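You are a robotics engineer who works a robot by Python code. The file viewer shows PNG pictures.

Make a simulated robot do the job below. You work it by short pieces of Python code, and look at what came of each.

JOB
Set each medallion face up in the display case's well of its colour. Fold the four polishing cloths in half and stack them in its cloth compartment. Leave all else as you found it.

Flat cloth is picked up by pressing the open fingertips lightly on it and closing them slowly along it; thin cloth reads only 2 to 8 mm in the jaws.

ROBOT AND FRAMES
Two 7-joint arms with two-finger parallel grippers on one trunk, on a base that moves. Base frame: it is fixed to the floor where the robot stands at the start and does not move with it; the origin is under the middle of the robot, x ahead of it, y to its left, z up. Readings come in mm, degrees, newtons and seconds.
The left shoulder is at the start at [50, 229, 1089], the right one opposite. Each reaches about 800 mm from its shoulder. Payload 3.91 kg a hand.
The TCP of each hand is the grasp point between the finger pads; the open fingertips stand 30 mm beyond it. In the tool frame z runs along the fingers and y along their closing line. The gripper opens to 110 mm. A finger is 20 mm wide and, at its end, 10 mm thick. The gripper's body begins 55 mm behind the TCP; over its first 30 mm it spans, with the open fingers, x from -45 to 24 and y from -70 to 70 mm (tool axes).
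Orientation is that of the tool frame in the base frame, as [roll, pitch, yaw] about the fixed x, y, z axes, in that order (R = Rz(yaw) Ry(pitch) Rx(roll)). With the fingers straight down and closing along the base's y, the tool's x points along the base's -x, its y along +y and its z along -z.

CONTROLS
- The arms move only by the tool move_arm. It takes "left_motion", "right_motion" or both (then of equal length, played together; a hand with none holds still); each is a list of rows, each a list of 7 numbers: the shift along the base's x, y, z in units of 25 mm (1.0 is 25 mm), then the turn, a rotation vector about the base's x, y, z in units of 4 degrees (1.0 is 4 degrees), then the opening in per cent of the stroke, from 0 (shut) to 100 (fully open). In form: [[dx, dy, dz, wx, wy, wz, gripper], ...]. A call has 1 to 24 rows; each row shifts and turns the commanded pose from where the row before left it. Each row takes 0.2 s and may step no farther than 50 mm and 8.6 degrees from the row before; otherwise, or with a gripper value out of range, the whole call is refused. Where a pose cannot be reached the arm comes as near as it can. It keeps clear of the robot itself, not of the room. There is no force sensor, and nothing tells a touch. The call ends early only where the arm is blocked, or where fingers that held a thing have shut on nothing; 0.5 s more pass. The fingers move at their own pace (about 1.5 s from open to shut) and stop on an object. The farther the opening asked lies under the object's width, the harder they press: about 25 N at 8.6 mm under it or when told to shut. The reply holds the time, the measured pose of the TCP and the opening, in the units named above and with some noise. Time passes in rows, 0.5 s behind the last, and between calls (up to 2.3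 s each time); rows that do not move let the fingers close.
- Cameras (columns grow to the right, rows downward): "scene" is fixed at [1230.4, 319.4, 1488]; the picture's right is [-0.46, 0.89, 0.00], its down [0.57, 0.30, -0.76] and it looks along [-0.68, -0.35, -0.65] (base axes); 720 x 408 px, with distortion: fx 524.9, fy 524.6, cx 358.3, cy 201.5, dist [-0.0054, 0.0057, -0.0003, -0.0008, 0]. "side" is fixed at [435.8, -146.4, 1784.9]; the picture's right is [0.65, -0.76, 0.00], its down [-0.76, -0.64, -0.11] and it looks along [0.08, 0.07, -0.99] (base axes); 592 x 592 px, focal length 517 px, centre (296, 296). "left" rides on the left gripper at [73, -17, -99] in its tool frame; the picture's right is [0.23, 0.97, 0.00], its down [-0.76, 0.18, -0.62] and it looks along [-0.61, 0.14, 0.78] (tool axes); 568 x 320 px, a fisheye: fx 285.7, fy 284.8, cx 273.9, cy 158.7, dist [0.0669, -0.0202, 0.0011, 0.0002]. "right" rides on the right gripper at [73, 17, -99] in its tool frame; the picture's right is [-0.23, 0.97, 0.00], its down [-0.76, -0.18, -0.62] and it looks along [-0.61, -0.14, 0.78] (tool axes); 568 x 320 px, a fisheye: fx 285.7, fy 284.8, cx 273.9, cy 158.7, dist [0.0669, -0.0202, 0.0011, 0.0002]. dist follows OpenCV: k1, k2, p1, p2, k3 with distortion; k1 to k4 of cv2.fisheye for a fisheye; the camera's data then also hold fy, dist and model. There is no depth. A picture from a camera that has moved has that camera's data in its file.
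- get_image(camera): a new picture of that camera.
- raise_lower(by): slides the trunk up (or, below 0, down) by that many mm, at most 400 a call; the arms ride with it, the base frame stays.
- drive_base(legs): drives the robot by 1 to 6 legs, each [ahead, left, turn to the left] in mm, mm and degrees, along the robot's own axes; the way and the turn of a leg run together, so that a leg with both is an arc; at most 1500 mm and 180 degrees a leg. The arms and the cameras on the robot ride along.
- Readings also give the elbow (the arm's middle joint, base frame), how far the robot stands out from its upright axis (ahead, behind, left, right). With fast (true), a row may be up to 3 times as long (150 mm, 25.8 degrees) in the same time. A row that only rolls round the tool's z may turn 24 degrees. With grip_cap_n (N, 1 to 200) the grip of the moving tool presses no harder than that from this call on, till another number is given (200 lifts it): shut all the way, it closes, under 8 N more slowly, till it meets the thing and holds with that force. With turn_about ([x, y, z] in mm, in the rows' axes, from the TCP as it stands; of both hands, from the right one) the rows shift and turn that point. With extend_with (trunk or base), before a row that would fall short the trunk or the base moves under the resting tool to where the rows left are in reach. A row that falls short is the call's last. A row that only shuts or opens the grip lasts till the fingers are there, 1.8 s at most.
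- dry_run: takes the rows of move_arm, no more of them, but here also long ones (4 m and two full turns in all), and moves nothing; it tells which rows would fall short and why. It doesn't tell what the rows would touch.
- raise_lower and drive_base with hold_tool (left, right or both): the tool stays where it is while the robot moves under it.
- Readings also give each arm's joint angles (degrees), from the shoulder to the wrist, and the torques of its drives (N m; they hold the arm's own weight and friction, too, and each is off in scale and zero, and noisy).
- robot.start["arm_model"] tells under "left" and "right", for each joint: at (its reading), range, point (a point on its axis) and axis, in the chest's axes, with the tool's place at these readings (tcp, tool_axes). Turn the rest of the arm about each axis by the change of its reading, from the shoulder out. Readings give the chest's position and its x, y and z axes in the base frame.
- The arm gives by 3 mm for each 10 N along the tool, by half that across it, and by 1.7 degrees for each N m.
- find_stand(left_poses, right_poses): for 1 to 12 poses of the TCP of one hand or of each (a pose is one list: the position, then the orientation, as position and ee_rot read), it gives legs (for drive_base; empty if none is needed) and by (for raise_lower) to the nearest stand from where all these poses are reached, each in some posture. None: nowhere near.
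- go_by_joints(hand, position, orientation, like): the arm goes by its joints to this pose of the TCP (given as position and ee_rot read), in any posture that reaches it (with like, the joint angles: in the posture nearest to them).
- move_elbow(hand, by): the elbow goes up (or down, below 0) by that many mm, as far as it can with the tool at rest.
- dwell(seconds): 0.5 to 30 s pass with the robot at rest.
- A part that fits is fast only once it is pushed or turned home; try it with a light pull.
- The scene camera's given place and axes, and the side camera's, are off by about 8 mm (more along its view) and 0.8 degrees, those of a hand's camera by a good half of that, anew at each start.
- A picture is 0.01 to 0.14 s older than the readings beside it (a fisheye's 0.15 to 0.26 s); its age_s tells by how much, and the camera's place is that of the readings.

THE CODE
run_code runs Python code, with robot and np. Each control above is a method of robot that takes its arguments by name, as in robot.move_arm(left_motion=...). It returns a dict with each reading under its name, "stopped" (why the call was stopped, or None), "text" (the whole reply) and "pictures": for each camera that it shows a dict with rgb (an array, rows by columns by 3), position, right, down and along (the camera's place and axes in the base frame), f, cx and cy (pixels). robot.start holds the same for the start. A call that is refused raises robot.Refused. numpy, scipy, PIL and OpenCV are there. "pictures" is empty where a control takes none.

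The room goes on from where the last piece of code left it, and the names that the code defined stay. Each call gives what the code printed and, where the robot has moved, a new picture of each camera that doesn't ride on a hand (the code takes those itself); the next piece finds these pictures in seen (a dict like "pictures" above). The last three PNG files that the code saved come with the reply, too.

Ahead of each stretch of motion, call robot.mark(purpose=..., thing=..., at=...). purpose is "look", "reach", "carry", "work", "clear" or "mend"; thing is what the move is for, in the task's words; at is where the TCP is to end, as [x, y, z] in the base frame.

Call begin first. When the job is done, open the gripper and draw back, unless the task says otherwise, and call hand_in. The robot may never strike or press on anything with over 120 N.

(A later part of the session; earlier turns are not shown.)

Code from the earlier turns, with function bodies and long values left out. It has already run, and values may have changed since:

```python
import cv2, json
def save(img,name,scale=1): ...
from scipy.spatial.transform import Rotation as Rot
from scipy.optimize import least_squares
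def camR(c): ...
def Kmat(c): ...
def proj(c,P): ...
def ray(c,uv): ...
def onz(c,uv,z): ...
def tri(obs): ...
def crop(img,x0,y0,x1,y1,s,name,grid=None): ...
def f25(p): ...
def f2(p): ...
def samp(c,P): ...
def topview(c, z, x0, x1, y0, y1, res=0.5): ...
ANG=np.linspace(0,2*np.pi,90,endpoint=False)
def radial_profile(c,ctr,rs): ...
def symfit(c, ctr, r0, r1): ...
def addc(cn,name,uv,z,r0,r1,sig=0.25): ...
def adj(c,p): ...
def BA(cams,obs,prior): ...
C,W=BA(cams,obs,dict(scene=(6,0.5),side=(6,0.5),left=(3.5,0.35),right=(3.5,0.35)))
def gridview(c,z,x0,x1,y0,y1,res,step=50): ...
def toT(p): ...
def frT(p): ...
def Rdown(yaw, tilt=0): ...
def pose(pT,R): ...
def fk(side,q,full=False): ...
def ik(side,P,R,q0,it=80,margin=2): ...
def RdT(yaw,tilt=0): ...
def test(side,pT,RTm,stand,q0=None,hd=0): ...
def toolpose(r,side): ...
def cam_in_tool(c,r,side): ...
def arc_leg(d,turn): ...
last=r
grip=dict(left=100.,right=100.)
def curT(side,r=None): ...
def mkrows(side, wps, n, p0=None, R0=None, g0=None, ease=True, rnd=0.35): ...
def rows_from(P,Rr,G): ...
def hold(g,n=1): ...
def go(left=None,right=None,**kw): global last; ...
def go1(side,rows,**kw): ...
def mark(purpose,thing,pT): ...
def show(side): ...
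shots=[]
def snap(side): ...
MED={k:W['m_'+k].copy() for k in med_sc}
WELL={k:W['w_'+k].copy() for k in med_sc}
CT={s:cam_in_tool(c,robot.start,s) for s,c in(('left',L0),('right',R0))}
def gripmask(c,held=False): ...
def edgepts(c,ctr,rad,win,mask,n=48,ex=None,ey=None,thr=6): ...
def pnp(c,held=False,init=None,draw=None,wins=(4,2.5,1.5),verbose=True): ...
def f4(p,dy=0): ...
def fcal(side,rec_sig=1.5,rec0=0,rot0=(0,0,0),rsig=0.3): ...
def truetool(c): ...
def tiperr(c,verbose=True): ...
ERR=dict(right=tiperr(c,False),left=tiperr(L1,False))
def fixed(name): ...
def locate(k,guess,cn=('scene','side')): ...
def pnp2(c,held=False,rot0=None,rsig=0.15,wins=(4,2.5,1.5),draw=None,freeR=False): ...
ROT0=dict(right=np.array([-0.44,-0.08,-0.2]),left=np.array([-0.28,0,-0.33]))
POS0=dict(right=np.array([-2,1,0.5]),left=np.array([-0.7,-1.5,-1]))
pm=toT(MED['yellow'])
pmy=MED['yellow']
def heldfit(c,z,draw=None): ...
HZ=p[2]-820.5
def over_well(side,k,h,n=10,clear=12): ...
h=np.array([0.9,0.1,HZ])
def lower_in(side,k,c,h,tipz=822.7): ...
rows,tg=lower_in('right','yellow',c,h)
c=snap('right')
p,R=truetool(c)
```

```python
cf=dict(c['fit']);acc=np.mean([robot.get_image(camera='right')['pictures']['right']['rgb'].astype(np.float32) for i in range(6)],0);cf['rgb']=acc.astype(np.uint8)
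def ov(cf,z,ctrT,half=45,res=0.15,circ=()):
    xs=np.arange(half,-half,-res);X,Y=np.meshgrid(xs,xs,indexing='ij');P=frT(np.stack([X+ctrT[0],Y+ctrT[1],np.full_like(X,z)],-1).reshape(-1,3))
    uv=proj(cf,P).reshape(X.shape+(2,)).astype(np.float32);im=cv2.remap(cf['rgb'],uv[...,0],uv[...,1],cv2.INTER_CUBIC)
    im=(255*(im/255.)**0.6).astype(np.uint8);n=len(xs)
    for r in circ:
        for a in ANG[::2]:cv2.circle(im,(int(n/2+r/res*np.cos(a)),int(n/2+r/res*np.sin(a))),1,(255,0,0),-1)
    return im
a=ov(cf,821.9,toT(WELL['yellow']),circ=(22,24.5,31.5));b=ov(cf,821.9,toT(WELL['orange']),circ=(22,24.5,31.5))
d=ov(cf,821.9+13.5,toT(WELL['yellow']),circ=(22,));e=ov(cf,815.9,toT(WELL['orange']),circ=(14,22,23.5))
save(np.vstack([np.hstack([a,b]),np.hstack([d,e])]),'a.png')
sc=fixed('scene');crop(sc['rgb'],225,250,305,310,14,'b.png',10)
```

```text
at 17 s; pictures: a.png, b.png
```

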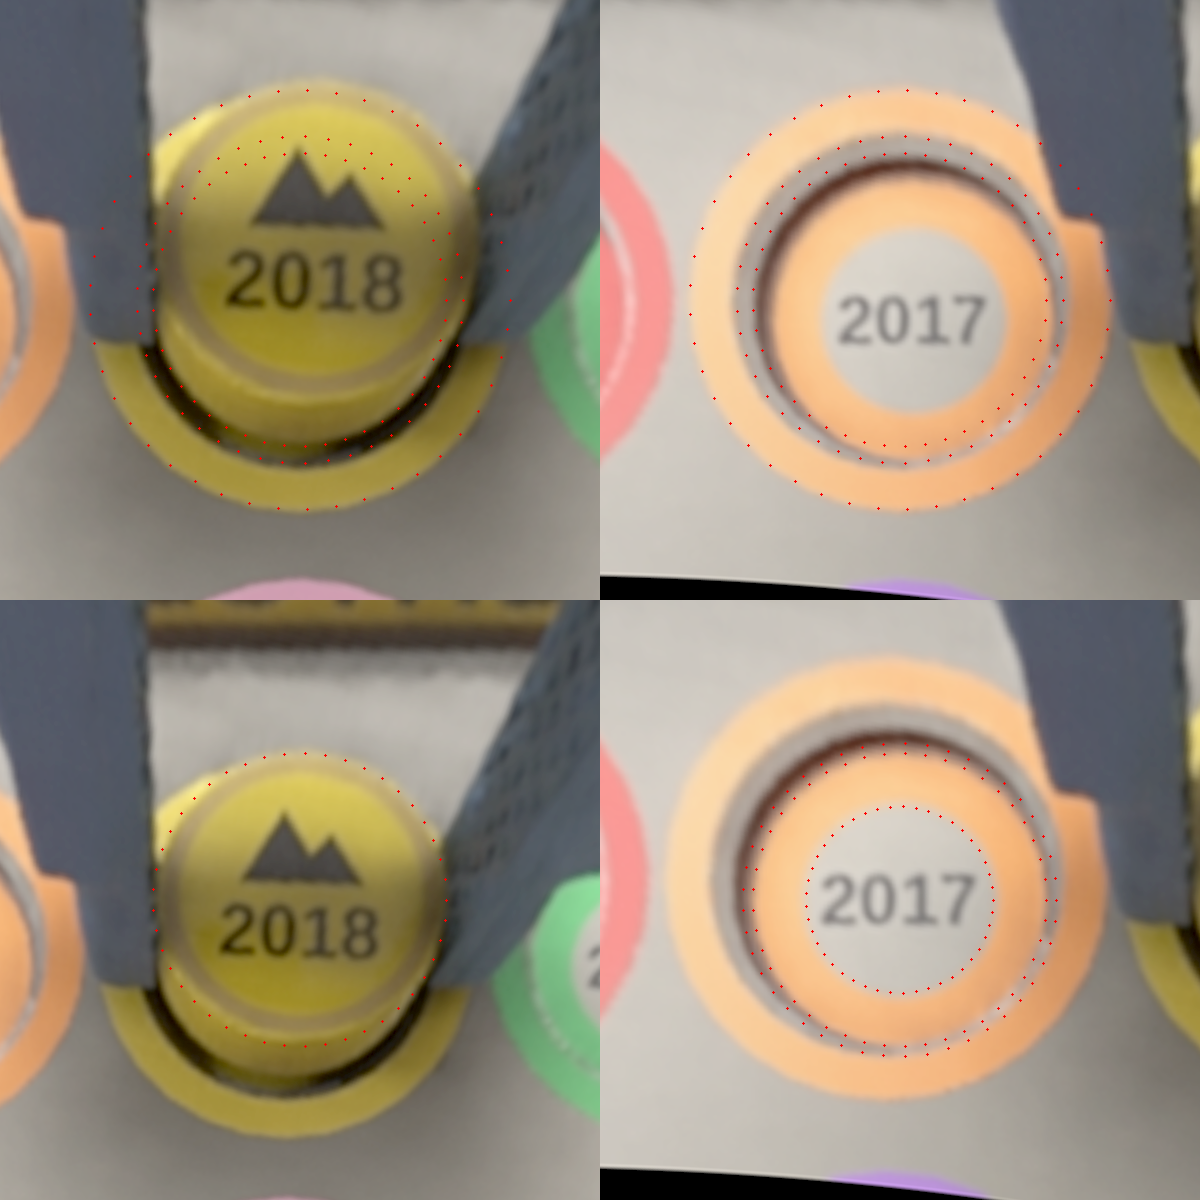

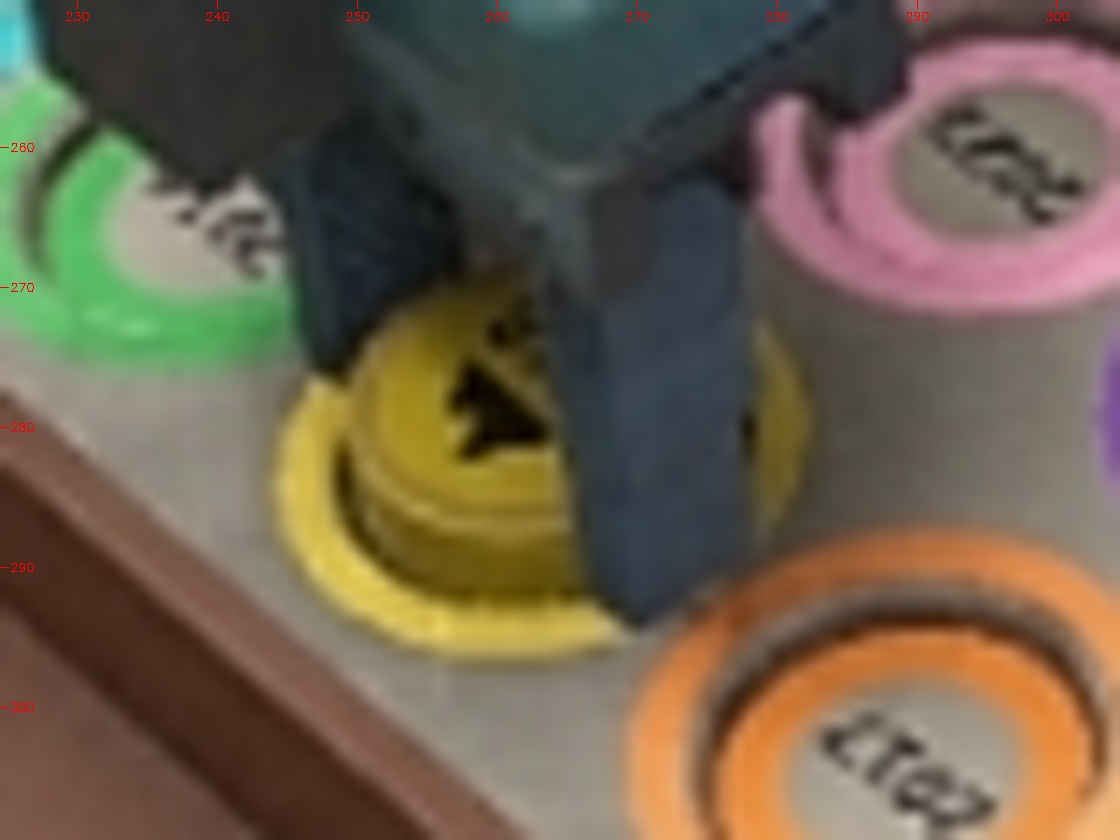

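```python
mark('clear','yellow medallion',curT('right')[0])
go(right=[[0,0,1.5/25,0,0,0,grip['right']]]+hold(54/1.1));show('right')
c=snap('right');pnp2(c,held=True);tiperr(c);save(c['rgb'],'a.png',2.5)
sc=fixed('scene');crop(sc['rgb'],225,250,305,310,14,'b.png',10)
```

```text
right T [780.75 116.16 848.3 ] rot [-0.1  -0.1   0.02] w 54.1 q [89.5, -2.1, -102.7, 41.9, -81.0, 81.2, -135.4] tq [15.24, -1.23, 4.11, -1.09, 0.19, -0.1, 0.06]
pnp [-1.34 -2.83  0.38] [-0.61 -0.12 -0.09] dr [-0.07  0.  ] n 247 med px 0.15
right tip true [776.82 110.86 823.17] true-told [-3.98 -5.25  4.87] rot [-0.22  0.07 -0.31]
at 18 s; pictures: scene, side, a.png, b.png
```

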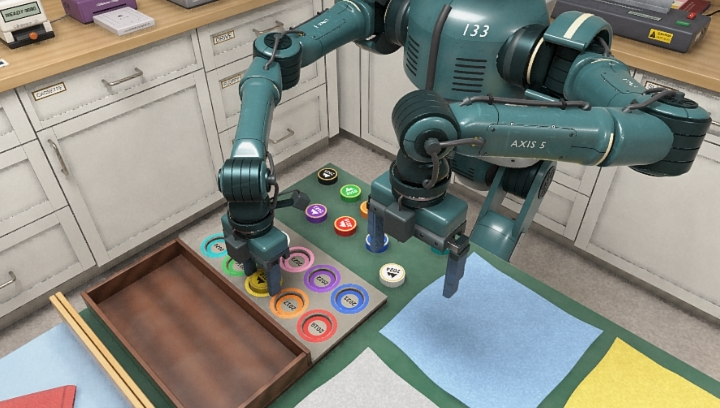

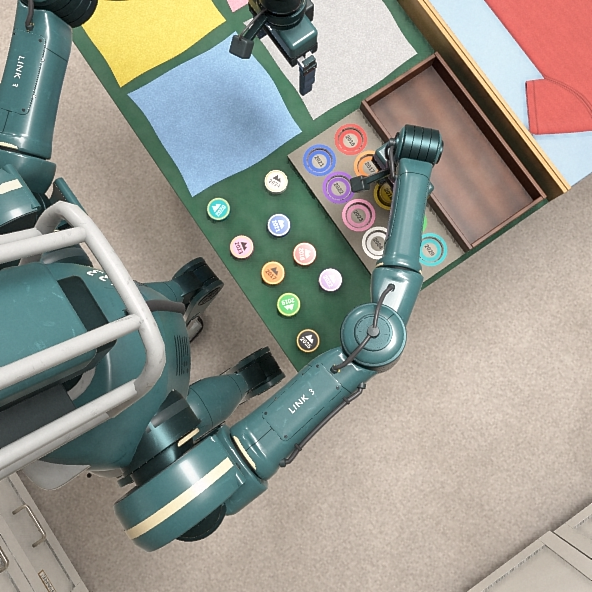

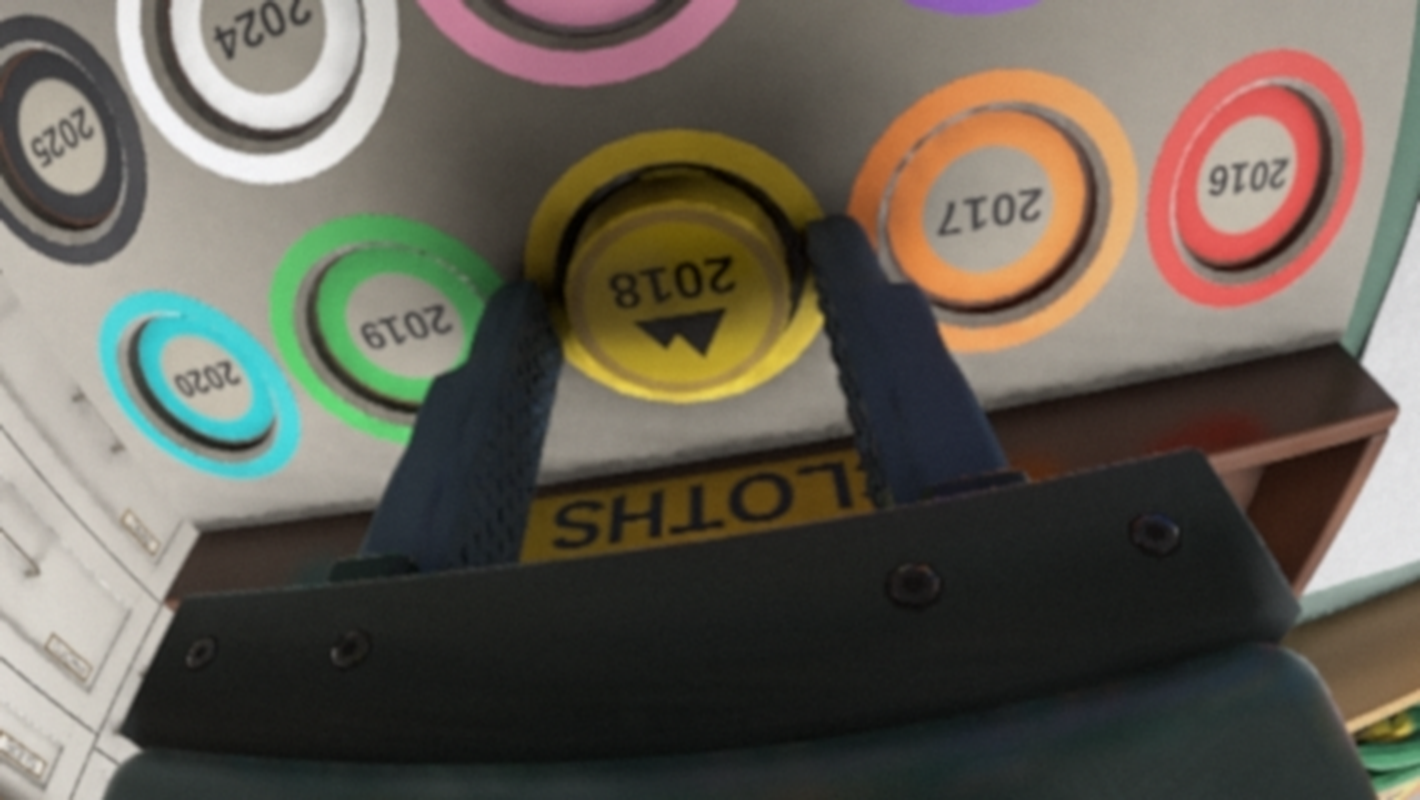

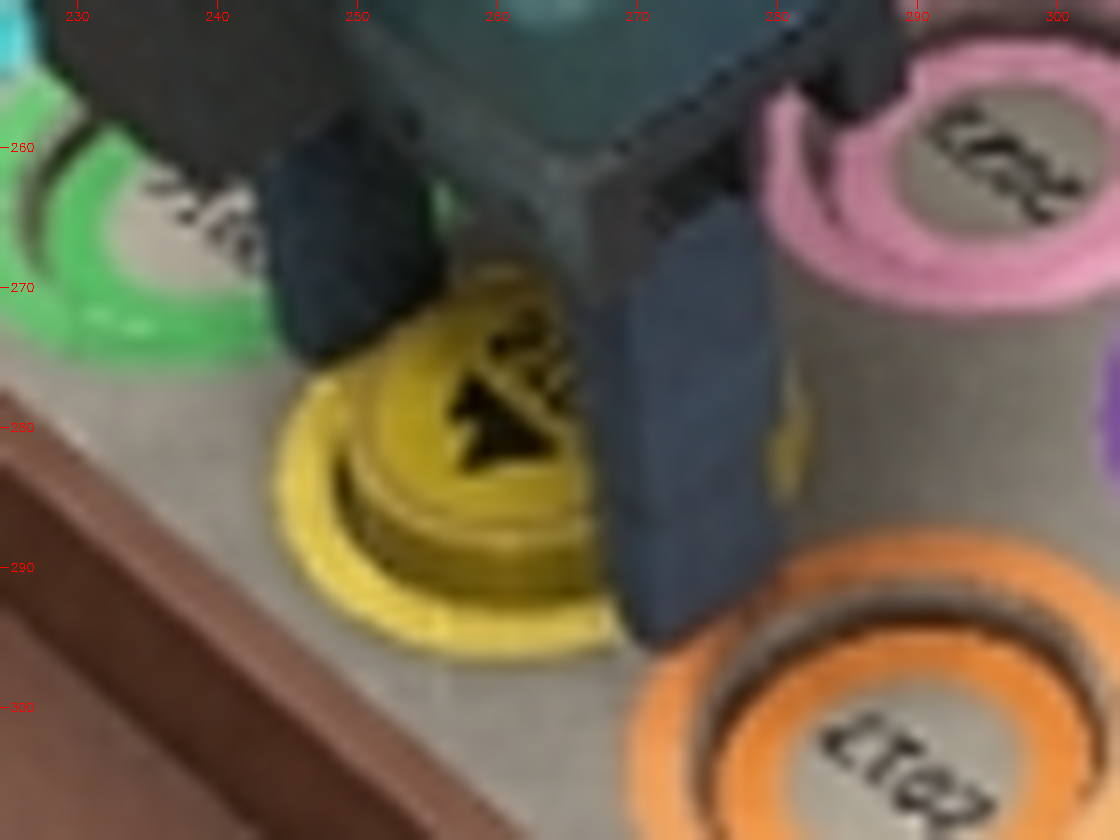

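```python
def ringfit(views,ctr,draw=None,tilt=True,rad=19.6):
    # fit the gold ring's inner edge (r 18.2) and outer edge in several views: centre and tilt
    x=np.r_[ctr,0,0]
    def axes(x):
        Rm=Rot.from_rotvec([np.radians(x[3]),np.radians(x[4]),0]).as_matrix();return Rm[:,0],Rm[:,1]
    for win in(2.0,1.5,1.2):
        ex,ey=axes(x);E=[(v,np.array(edgepts(v,x[:3],RI,win,m,n=60,ex=ex,ey=ey,thr=2.5))) for v,m in views]
        E=[(v,U) for v,U in E if len(U)>5]
        def res(y):
            ex,ey=axes(y);n=np.cross(ex,ey);r=[]
            for v,U in E:
                d=ray(v,U);t=((y[:3]-v['position'])@n)/(d@n);Q=v['position']+d*t[:,None]
                r+=list((np.linalg.norm(Q-y[:3],axis=1)-RI)/(0.15+t.mean()/3000))
            return np.r_[r,y[3:]/(10 if tilt else 0.01)]
        s=least_squares(res,x,loss='cauchy');x=s.x
    return x,[len(U) for v,U in E]
cf=dict(c['fit']);cf['rgb']=np.mean([robot.get_image(camera='right')['pictures']['right']['rgb'].astype(np.float32) for i in range(6)],0).astype(np.uint8)
c0f=shots[2]['fit'];rs=np.arange(16,24,.5);print(np.c_[rs,radial_profile(shots[3]['fit'],MED['black'],rs)[:,0:20].mean(1)].T)
RI=18.2
a=ov(cf,829.9,toT(WELL['yellow']),circ=(18.2,21,22));b=ov(cf,832.9,toT(WELL['yellow']),circ=(18.2,21,22))
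scm=dict(sc);scm['rgb']=np.mean([fixed('scene')['rgb'].astype(np.float32) for i in range(6)],0).astype(np.uint8)
d=ov(scm,829.9,toT(WELL['yellow']),circ=(18.2,21,22));e=ov(scm,832.9,toT(WELL['yellow']),circ=(18.2,21,22))
save(np.vstack([np.hstack([a,b]),np.hstack([d,e])]),'a.png')
```

```text
[[ 16.    16.5   17.    17.5   18.    18.5   19.    19.5   20.    20.5   21.    21.5   22.    22.5   23.    23.5 ]
 [ 18.52  18.98  20.3   35.5   74.31 109.93 123.5  125.35 122.51 104.29  66.79  34.67  22.97  19.06  17.66  17.26]
 [ 18.49  18.79  18.26  28.69  59.88  88.55  98.56  99.5   98.37  85.26  55.92  32.33  27.18  26.91  27.07  27.55]
 [ 19.01  18.75  15.38  16.93  34.04  49.56  52.23  51.75  54.15  51.2   35.93  23.36  22.04  21.85  21.46  21.5 ]]
at 18 s; pictures: a.png
```

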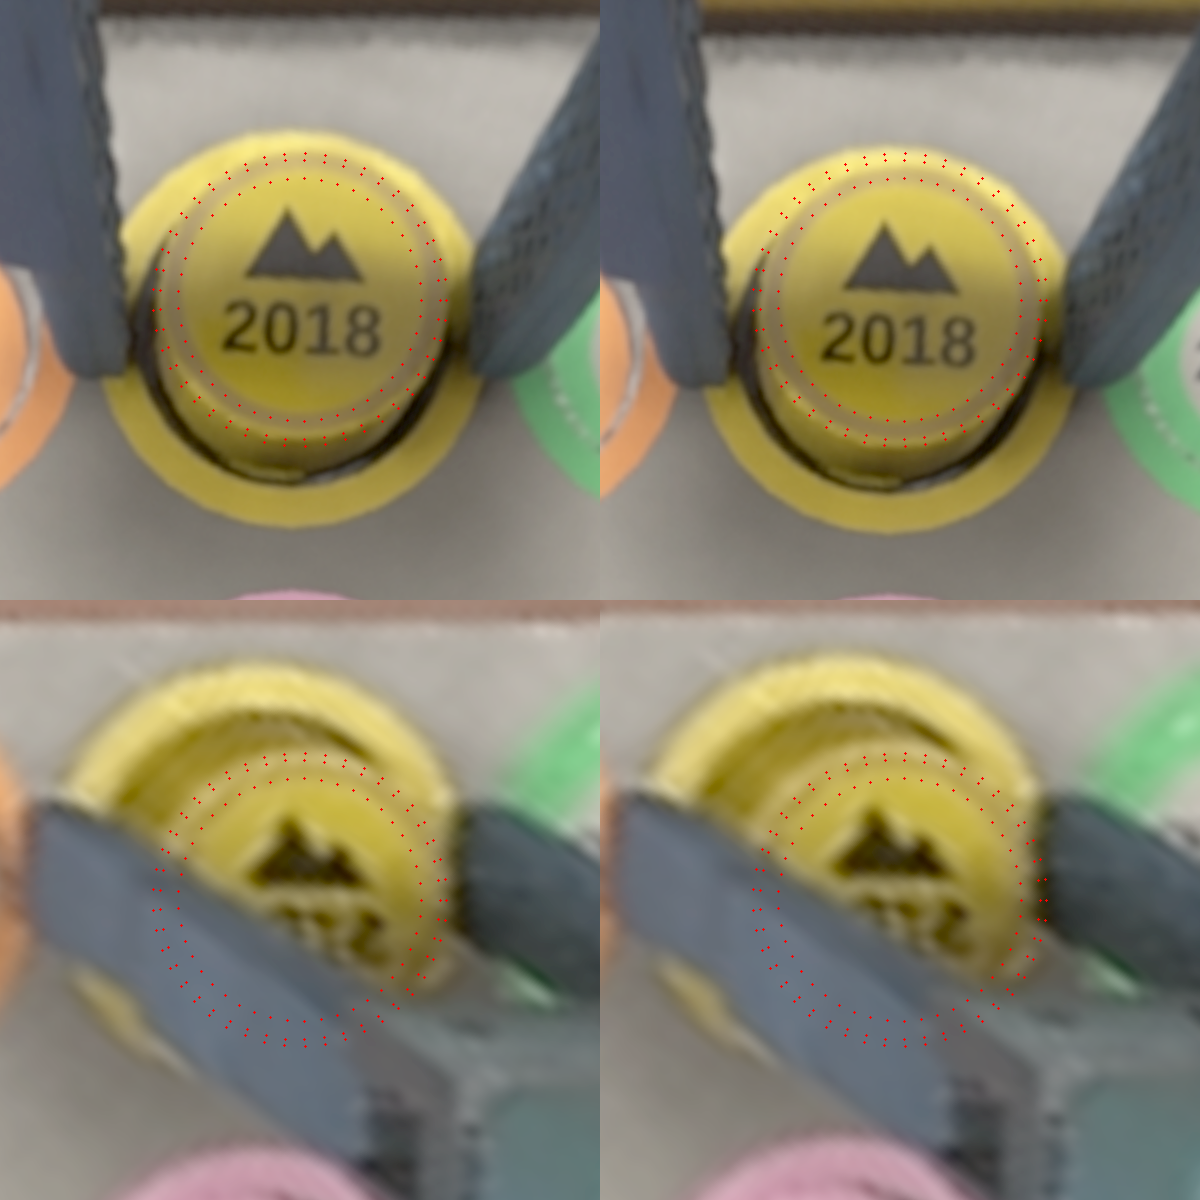

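```python
MED['yellow']=WELL['yellow']+[0,0,8.5]
ED=dict(right=[((599,-31),(-4.3,-1.1,4.6)),((550,3),(-3.7,-0.9,5.4)),((780,112),(-4.5,-5.0,5.4))],left=[])
def errat(side,p):
    X=np.array([e[0] for e in ED[side]],float);Y=np.array([e[1] for e in ED[side]],float);m=Y.mean(0)
    k=lambda A,B:4*np.exp(-((A[:,None]-B[None])**2).sum(-1)/(2*220**2))
    return m+(k(np.array([p[:2]]),X)@np.linalg.solve(k(X,X)+0.15*np.eye(len(X)),Y-m))[0]
def to_med(side,k,n=None,gd=9.0,w=57):
    pm=toT(MED[k]);tg=pm+[0,0,30-gd]-errat(side,pm);p,_=curT(side)
    mark('reach',k+' medallion',tg)
    top=872.;d=tg-p;d[2]=0;L_=np.linalg.norm(d);d/=L_
    n=int(round(7+L_/55)) if n is None else n
    rows=mkrows(side,[(np.r_[p[:2],top],RdT(0),w/1.1),(np.r_[tg[:2],top+4],None,None),(tg,None,None)],n,rnd=0.4)
    go1(side,rows);show(side)
def look(side,held=False,draw=None,log=True):
    p,_=curT(side);POS0[side]=errat(side,p)-EOFF[side]
    c=snap(side);pnp2(c,held=held,draw=draw);e=tiperr(c)
    if log:ED[side].append((tuple(p[:2]),tuple(e)))
    return c
EOFF=dict(right=np.array([-2.7,-2.0,4.5]),left=np.array([0,-2.5,5.5]))
to_med('right','black')
c=look('right',draw='a.png');p,R=truetool(c);print('medallion in tool',R.T@(toT(MED['black'])-p))
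def seat(k,n=4,draw=None):
    out=[]
    for cn in('scene','side'):
        v=dict(C[cn]);v['rgb']=np.mean([fixed(cn)['rgb'].astype(np.float32) for i in range(n)],0).astype(np.uint8);out.append(v)
    pts=[symfit(v,symfit(v,WELL[k]+[0,0,8.5],16,21.5),16,21.5) for v in out]
    q,e=tri([(v,proj(v,p)[0]) for v,p in zip(out,pts)]);print(k,'top - well',toT(q-WELL[k]),'%.2f'%e[0]);return out
o=seat('yellow');save(np.hstack([ov(v,830.4,toT(WELL['yellow']),circ=(18,21)) for v in o]),'b.png')
```

```text
right T [490.89 -28.96 836.8 ] rot [-0.2  -0.1   0.02] w 57.1 q [97.7, 45.0, -112.6, 136.0, -98.7, 74.4, -87.7] tq [8.76, -0.99, 4.84, 0.27, 0.16, -0.16, -0.01]
pnp [-1.22  2.58  5.33] [-0.51 -0.09 -0.22] dr [-0.   -0.08] n 173 med px 0.34
right tip true [486.9  -28.75 816.75] true-told [-4.04  0.31  9.95] rot [-0.09  0.1  -0.44]
medallion in tool [-0.43 -1.18 26.23]
yellow top - well [-0.07 -0.76  4.87] 0.11
at 21 s; pictures: scene, side, a.png, b.png
```

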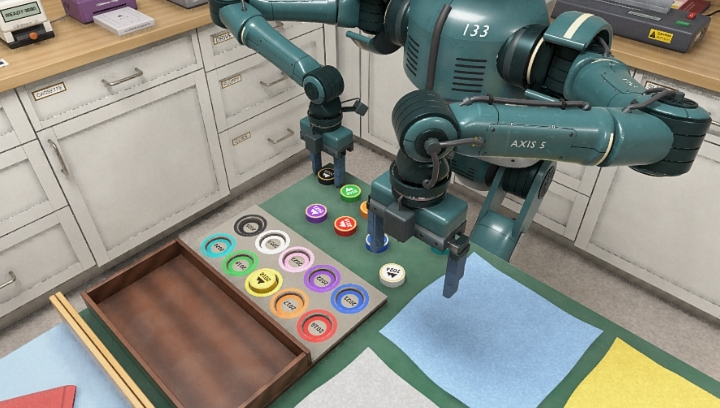

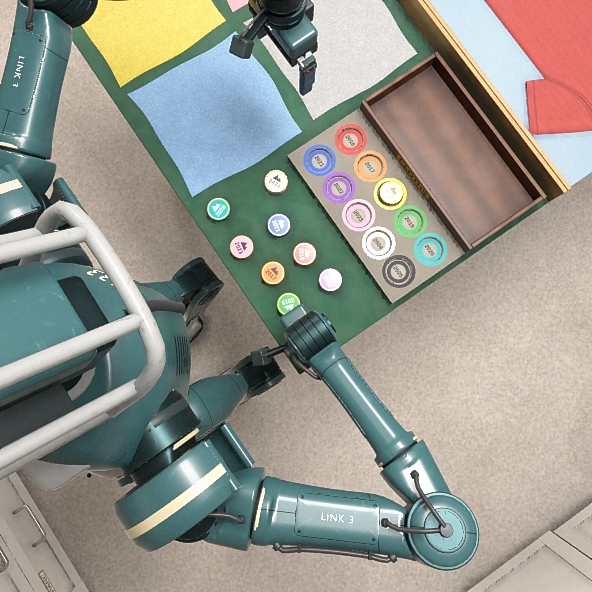

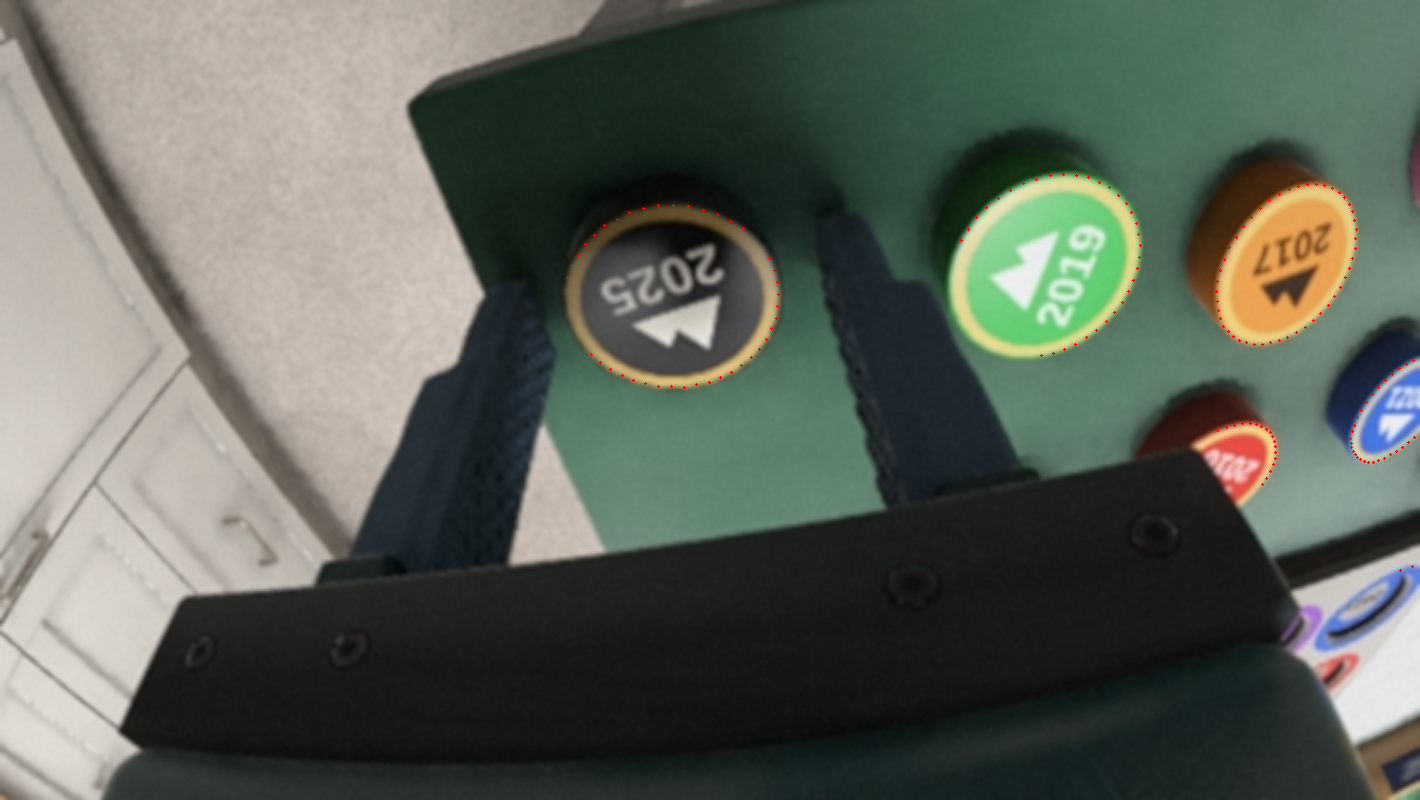

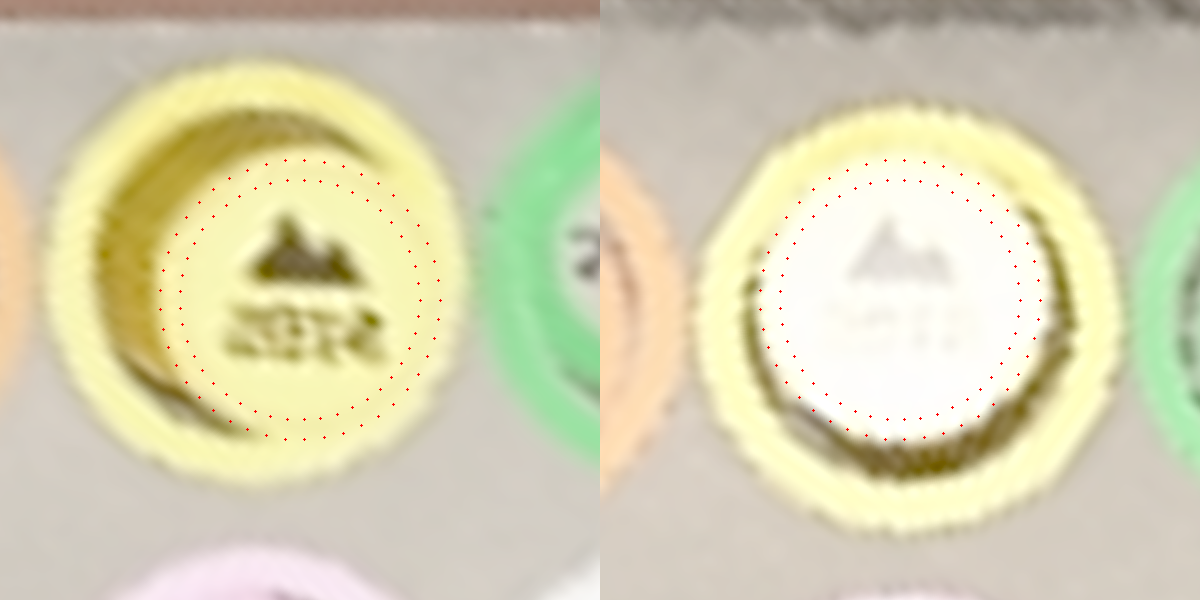

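```python
ED['right'].pop()
print(c['age_s'])
c=look('right',draw='a.png',log=False);p,R=truetool(c);print('medallion in tool',R.T@(toT(MED['black'])-p))
sc=fixed('scene');s=12;x0,y0=295,140
im=crop(sc['rgb'],x0,y0,375,205,s,'b.png',10)
for x in(-10,10):
    for y in(-38.5,-28.5,28.5,38.5):
        u=(proj(sc,frT(p+R@[x,y,30]))[0]-[x0,y0]+.5)*s;cv2.drawMarker(im,(int(u[0]),int(u[1])),(0,255,0),0,8,1)
save(im,'b.png');print(last['text'])
```

```text
0.217
pnp [-1.22  2.57  5.32] [-0.51 -0.09 -0.22] dr [ 0.01 -0.08] n 173 med px 0.34
right tip true [486.91 -28.75 816.75] true-told [-4.03  0.31  9.95] rot [-0.09  0.1  -0.44]
medallion in tool [-0.42 -1.18 26.23]
t: 21.0
left_position: [782.9, 169.0, 1008.9]
left_ee_rot: [179.8, -0.2, 166.3]
left_grip_width: 109.9
left_joint angles: [104.9, 42.0, -92.8, 81.7, 100.0, -99.0, 40.6]
left_joint torques: [12.86, -1.05, 5.41, -1.58, 0.12, 0.01, 0.04]
left_elbow: [595.0, 397.0, 1150.2]
right_position: [465.8, -157.6, 836.8]
right_ee_rot: [-179.8, 0.1, 164.7]
right_grip_width: 57.1
right_joint angles: [97.7, 45.0, -112.6, 136.0, -98.7, 74.4, -87.7]
right_joint torques: [8.76, -0.99, 4.84, 0.27, 0.16, -0.16, -0.01]
right_elbow: [382.0, -433.1, 1111.8]
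right joints allow a turn about the tool's z of: [260.0, -80.0]
trunk travel left (down, up): [-309.0, 194.0]
robot x, y, heading: [213.9, 53.3, -14.2]
stands out: [570.0, 300.0, 480.0, 500.0]
chest position: [215.0, 57.7, 1087.7]
chest axes: [[0.9698, -0.2438, 0.0], [0.2438, 0.9698, 0.0], [0.0, 0.0, 1.0]]
at 21 s; pictures: a.png, b.png
```

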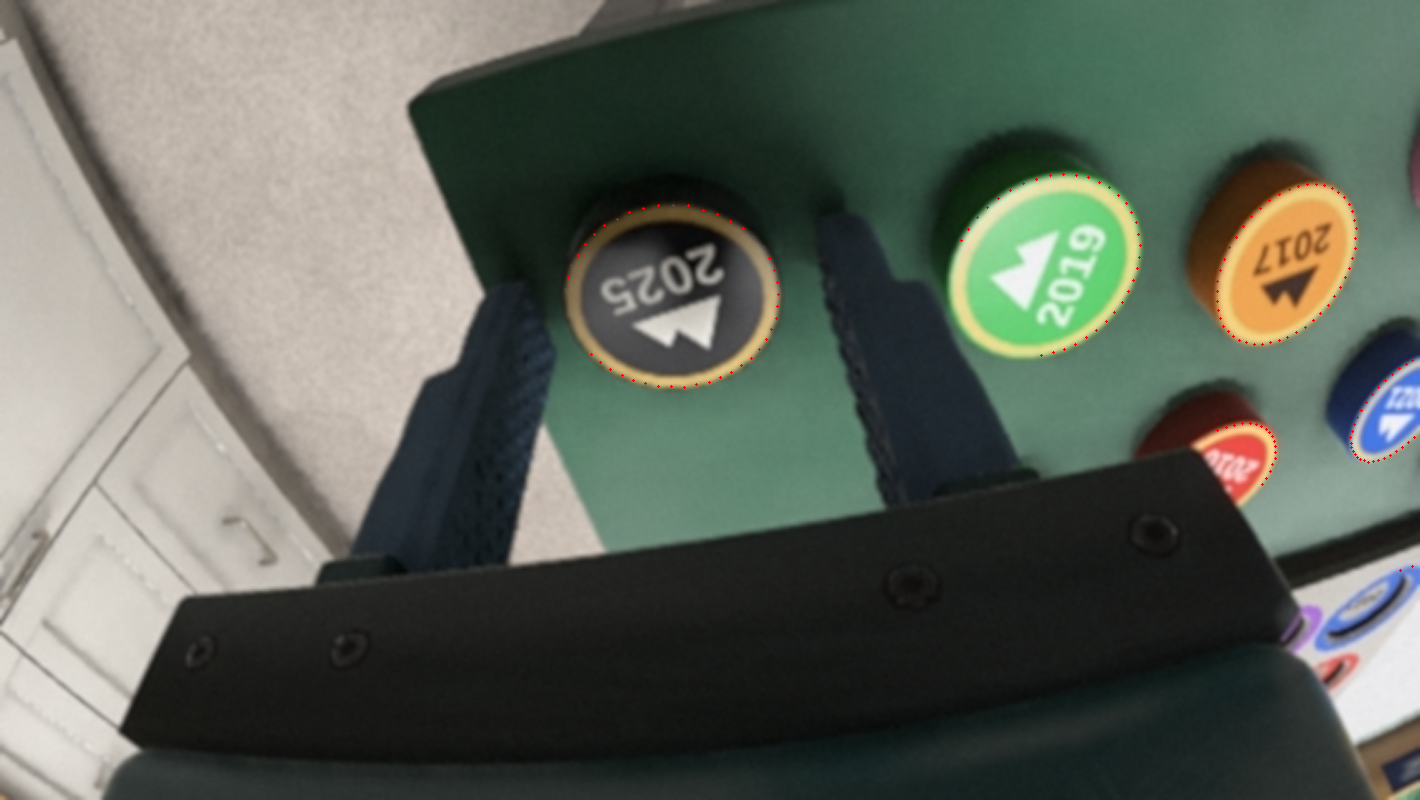

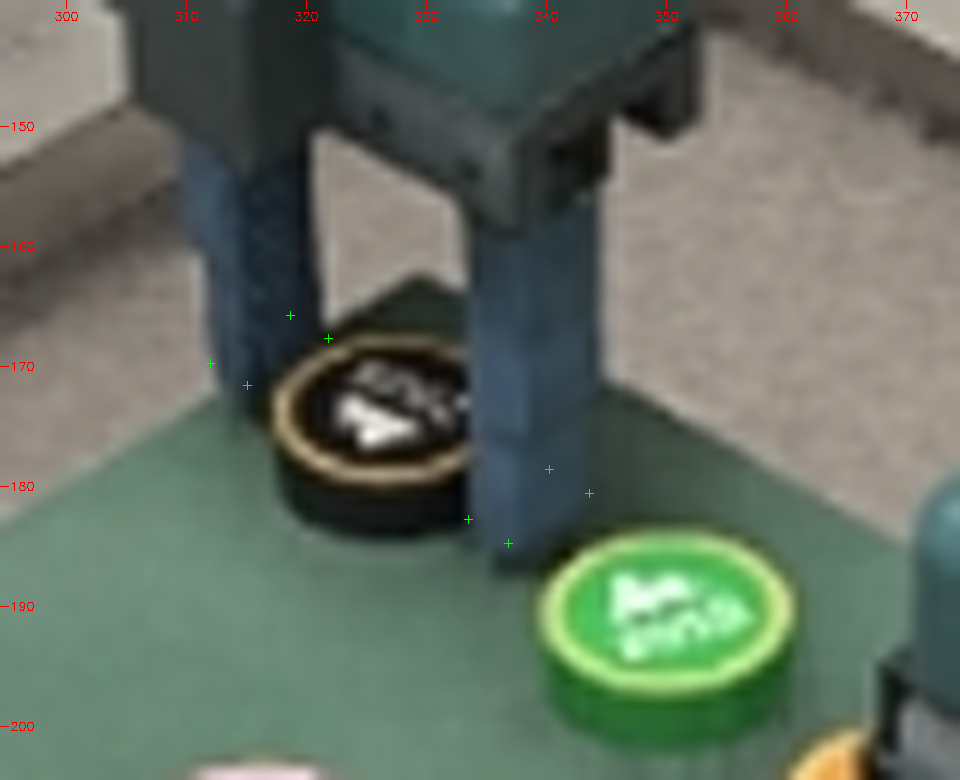

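```python
def pnp2(c,held=False,rsig=0.15,draw=None,quiet=False):
    mask=gripmask(c,held);rot0=c['rot0'] if 'rot0' in c else frT(ROT0[c['side']]);x=np.r_[frT(POS0[c['side']]),rot0]
    inwell=lambda p:np.linalg.norm(p[:2]-min(WELL.values(),key=lambda w:np.linalg.norm(w-p))[:2])<20
    free=[p for p in MED.values() if p is not None and not inwell(p)]
    for p in MED.values():
        if p is not None and inwell(p):
            P=[p+[23*np.cos(a),23*np.sin(a),z] for a in ANG[::3] for z in(1,-8)]
            if (p-c['position'])@c['along']>20:cv2.fillConvexPoly(mask,cv2.convexHull(proj(adj(c,x),P).astype(np.int32)),1)
    dr=np.zeros(2)
    for win in(4,2.5,1.3,1.0):
        feats=[(p,31.5,max(win,1.5)) for p in WELL.values()]+([(p,21.3,win) for p in free] if win>2 else [(p,r,win) for p in free for r in(18.0,21.0)])
        cc=adj(c,x);U=[];CC=[];RR=[]
        for p,rad,w_ in feats:
            if (p-cc['position'])@cc['along']<20:continue
            e=edgepts(cc,p,rad,w_,mask);U+=e;CC+=[p]*len(e);RR+=[rad]*len(e)
        U=np.array(U);CC=np.array(CC);RR=np.array(RR)
        def res(x):
            d=adj(c,x);Q=onz(d,U,CC[:,2]);v=Q-CC;rr=np.linalg.norm(v,axis=1)
            Pp=CC+v/rr[:,None]*(RR+np.where(RR>30,x[6],np.where(RR>20,x[7],-0.3*x[7])))[:,None];T=np.cross([0,0,1.],v/rr[:,None])
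            u0=proj(d,Pp);t=proj(d,Pp+0.1*T)-u0;t/=np.linalg.norm(t,axis=1)[:,None]
            return np.r_[((U-u0)[:,0]*t[:,1]-(U-u0)[:,1]*t[:,0])/0.4,x[:3]/8,(x[3:6]-rot0)/rsig*3,x[6:]/0.3]
        s=least_squares(res,np.r_[x,dr],loss='cauchy',f_scale=1.5);x=s.x[:6];dr=s.x[6:]
    cc=adj(c,x)
    if not quiet:print('pnp',toT(x[:3]),toT(x[3:]),'dr',dr,'n',len(U),'med px %.2f'%(np.median(np.abs(s.fun[:-8]))*.4))
    if draw:
        im=cv2.resize(c['rgb'],None,fx=2.5,fy=2.5,interpolation=cv2.INTER_CUBIC)
        for u in U:cv2.circle(im,tuple(((u+.5)*2.5).astype(int)),1,(255,0,0),-1)
        save(im,draw)
    c['fit']=cc;c['x']=x;return cc
POS0['right']=np.array([-1.2,1.5,2]);pnp2(c,draw='a.png');tiperr(c)
y=MED['yellow']
MED['yellow']=W['m_yellow'];pnp2(shots[0]);tiperr(shots[0])
MED['yellow']=pmy
for i in(1,2):pnp2(shots[i]);tiperr(shots[i])
MED['yellow']=y
```

```text
pnp [-0.85  2.12  4.5 ] [-0.38 -0.12 -0.1 ] dr [0.12 0.11] n 308 med px 0.21
right tip true [487.38 -28.78 815.92] true-told [-3.56  0.28  9.12] rot [ 0.04  0.07 -0.32]
pnp [-2.22  0.42 -0.47] [-0.31 -0.37 -0.06] dr [-0.04  0.34] n 419 med px 0.16
right tip true [595.08 -32.45 861.14] true-told [-4.27 -0.97  4.24] rot [ 0.1  -0.27 -0.33]
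pnp [-2.52  0.58 -0.14] [-0.33 -0.38 -0.13] dr [0.04 0.21] n 279 med px 0.19
right tip true [599.4  -31.03 813.7 ] true-told [-4.54 -1.32  4.7 ] rot [ 0.04 -0.19 -0.37]
pnp [-1.53  0.83  0.62] [-0.46 -0.33 -0.01] dr [0.04 0.1 ] n 411 med px 0.23
right tip true [546.52   2.57 810.96] true-told [-3.93 -0.94  5.46] rot [-0.08 -0.16 -0.24]
at 21 s; pictures: a.png
```

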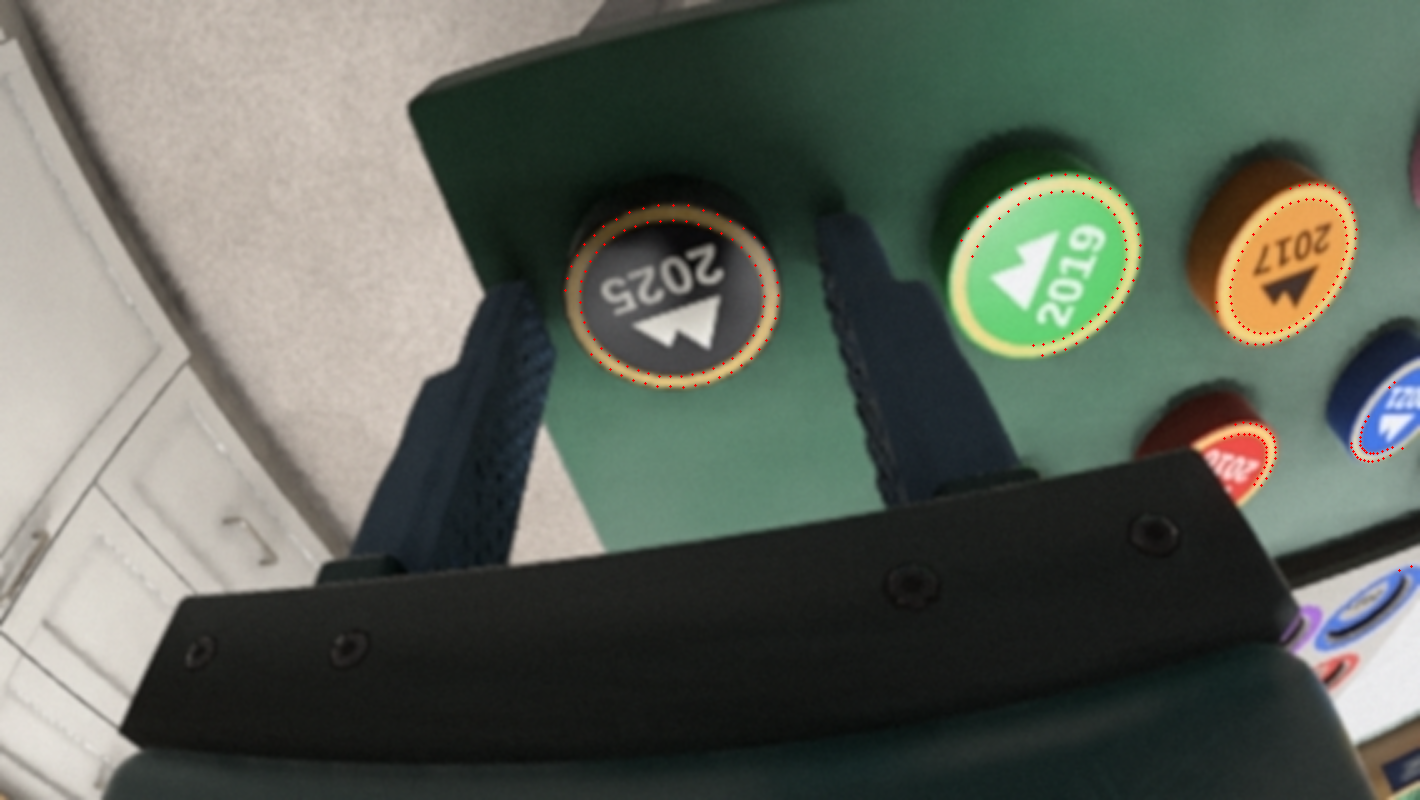

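```python
sc=fixed('scene');s=12;x0,y0=295,110
im=crop(sc['rgb'],x0,y0,375,205,s,'b.png',10)
# the highlight on the gripper's corner, seen before at two told poses
for told,uv in(((604,-29.71,839),(290.8,162.2)),((550.35,3.4,835.5),(325.1,158.3))):
    q=toT(onz(sc,uv,told[2]+4.5+92)[0]);print(q-told)
off=q-told
u=proj(sc,frT(curT('right')[0]+off))[0];print('predicted',u, proj(sc,frT(curT('right')[0]+off+[0,0,4]))[0])
```

```text
[ 8.31 40.33 96.5 ]
[ 7.37 40.67 96.5 ]
predicted [335.43 138.36] [335.37 136.63]
at 21 s; pictures: b.png
```

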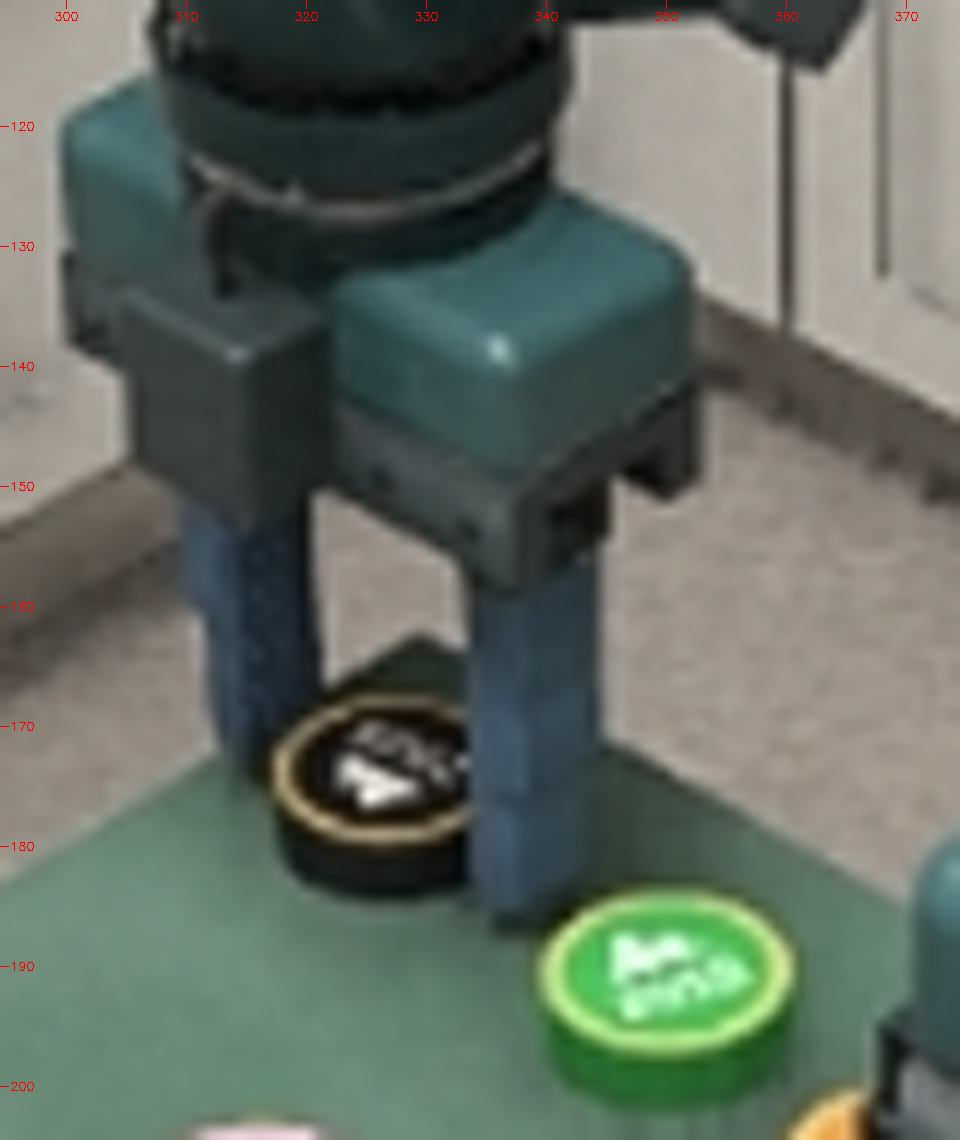

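```python
ED['right']=[((599,-31),(-4.3,-1.1,4.5)),((550,3),(-3.9,-0.9,5.3)),((780,112),(-4.1,-5.1,4.9))]
HH={}
def grasp(side,k):
    go1(side,hold(34/1.1),grip_cap_n=7);w=last[side+'_grip_width'];print(k,'width',w)
    pm=MED[k];c=look(side);MED[k]=None
    p,R=truetool(c);hw=R.T@(toT(pm)-p);h=heldfit(c,hw[2]);print('world-based',hw)
    assert 41<w<45.5,'no grip'
    HH[side]=np.array([hw[0],0,hw[2]]) if h is None else np.array([(hw[0]+h[0])/2,h[1],hw[2]]);return c
def over_well(side,k,n=None,clear=10):
    h=HH[side];pw=toT(WELL[k]);p,_=curT(side)
    tg=pw+[0,0,14+clear]-RdT(0)@h-errat(side,pw)
    mark('carry',k+' medallion',tg-[0,0,clear+3])
    top=876.
    d=tg-p;d[2]=0;L_=np.linalg.norm(d);d/=L_;n=int(round(6+L_/55)) if n is None else n
    rows=mkrows(side,[(np.r_[p[:2],top],RdT(0),None),(np.r_[tg[:2],top],None,None),(tg,None,None)],n,rnd=0.45)
    go1(side,rows+hold(grip[side]));show(side)
    c=look(side,held=True,draw='a.png');h2=heldfit(c,h[2]);p,R=truetool(c);print('top - well',p+R@h-pw);return c
c=grasp('right','black');c=over_well('right','black')
```

```text
black width 42.9
pnp [-1.4   1.89  1.84] [-0.49 -0.1  -0.12] dr [0.05 0.26] n 298 med px 0.23
right tip true [486.82 -29.31 813.3 ] true-told [-4.15 -0.15  6.5 ] rot [-0.09  0.08 -0.34]
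held [ 1.04 -0.04 19.57] z 22.8 43 0.15
world-based [-0.51 -0.64 22.78]
right T [706.71 -16.3  864.6 ] rot [0.1  0.2  0.12] w 42.9 q [96.6, 30.1, -106.0, 86.4, -83.1, 77.9, -124.2] tq [13.02, -0.35, 5.89, -0.99, 0.05, -0.22, 0.0]
pnp [-1.94 -1.2   0.37] [-0.49  0.03 -0.13] dr [0.05 0.  ] n 235 med px 0.14
right tip true [701.54 -19.52 839.31] true-told [-5.07 -3.28  4.71] rot [-0.14  0.22 -0.45]
held [ 1.02  0.09 19.52] z 22.8 44 0.13
top - well [-0.42 -0.18 24.6 ]
at 25 s; pictures: scene, side, a.png
```

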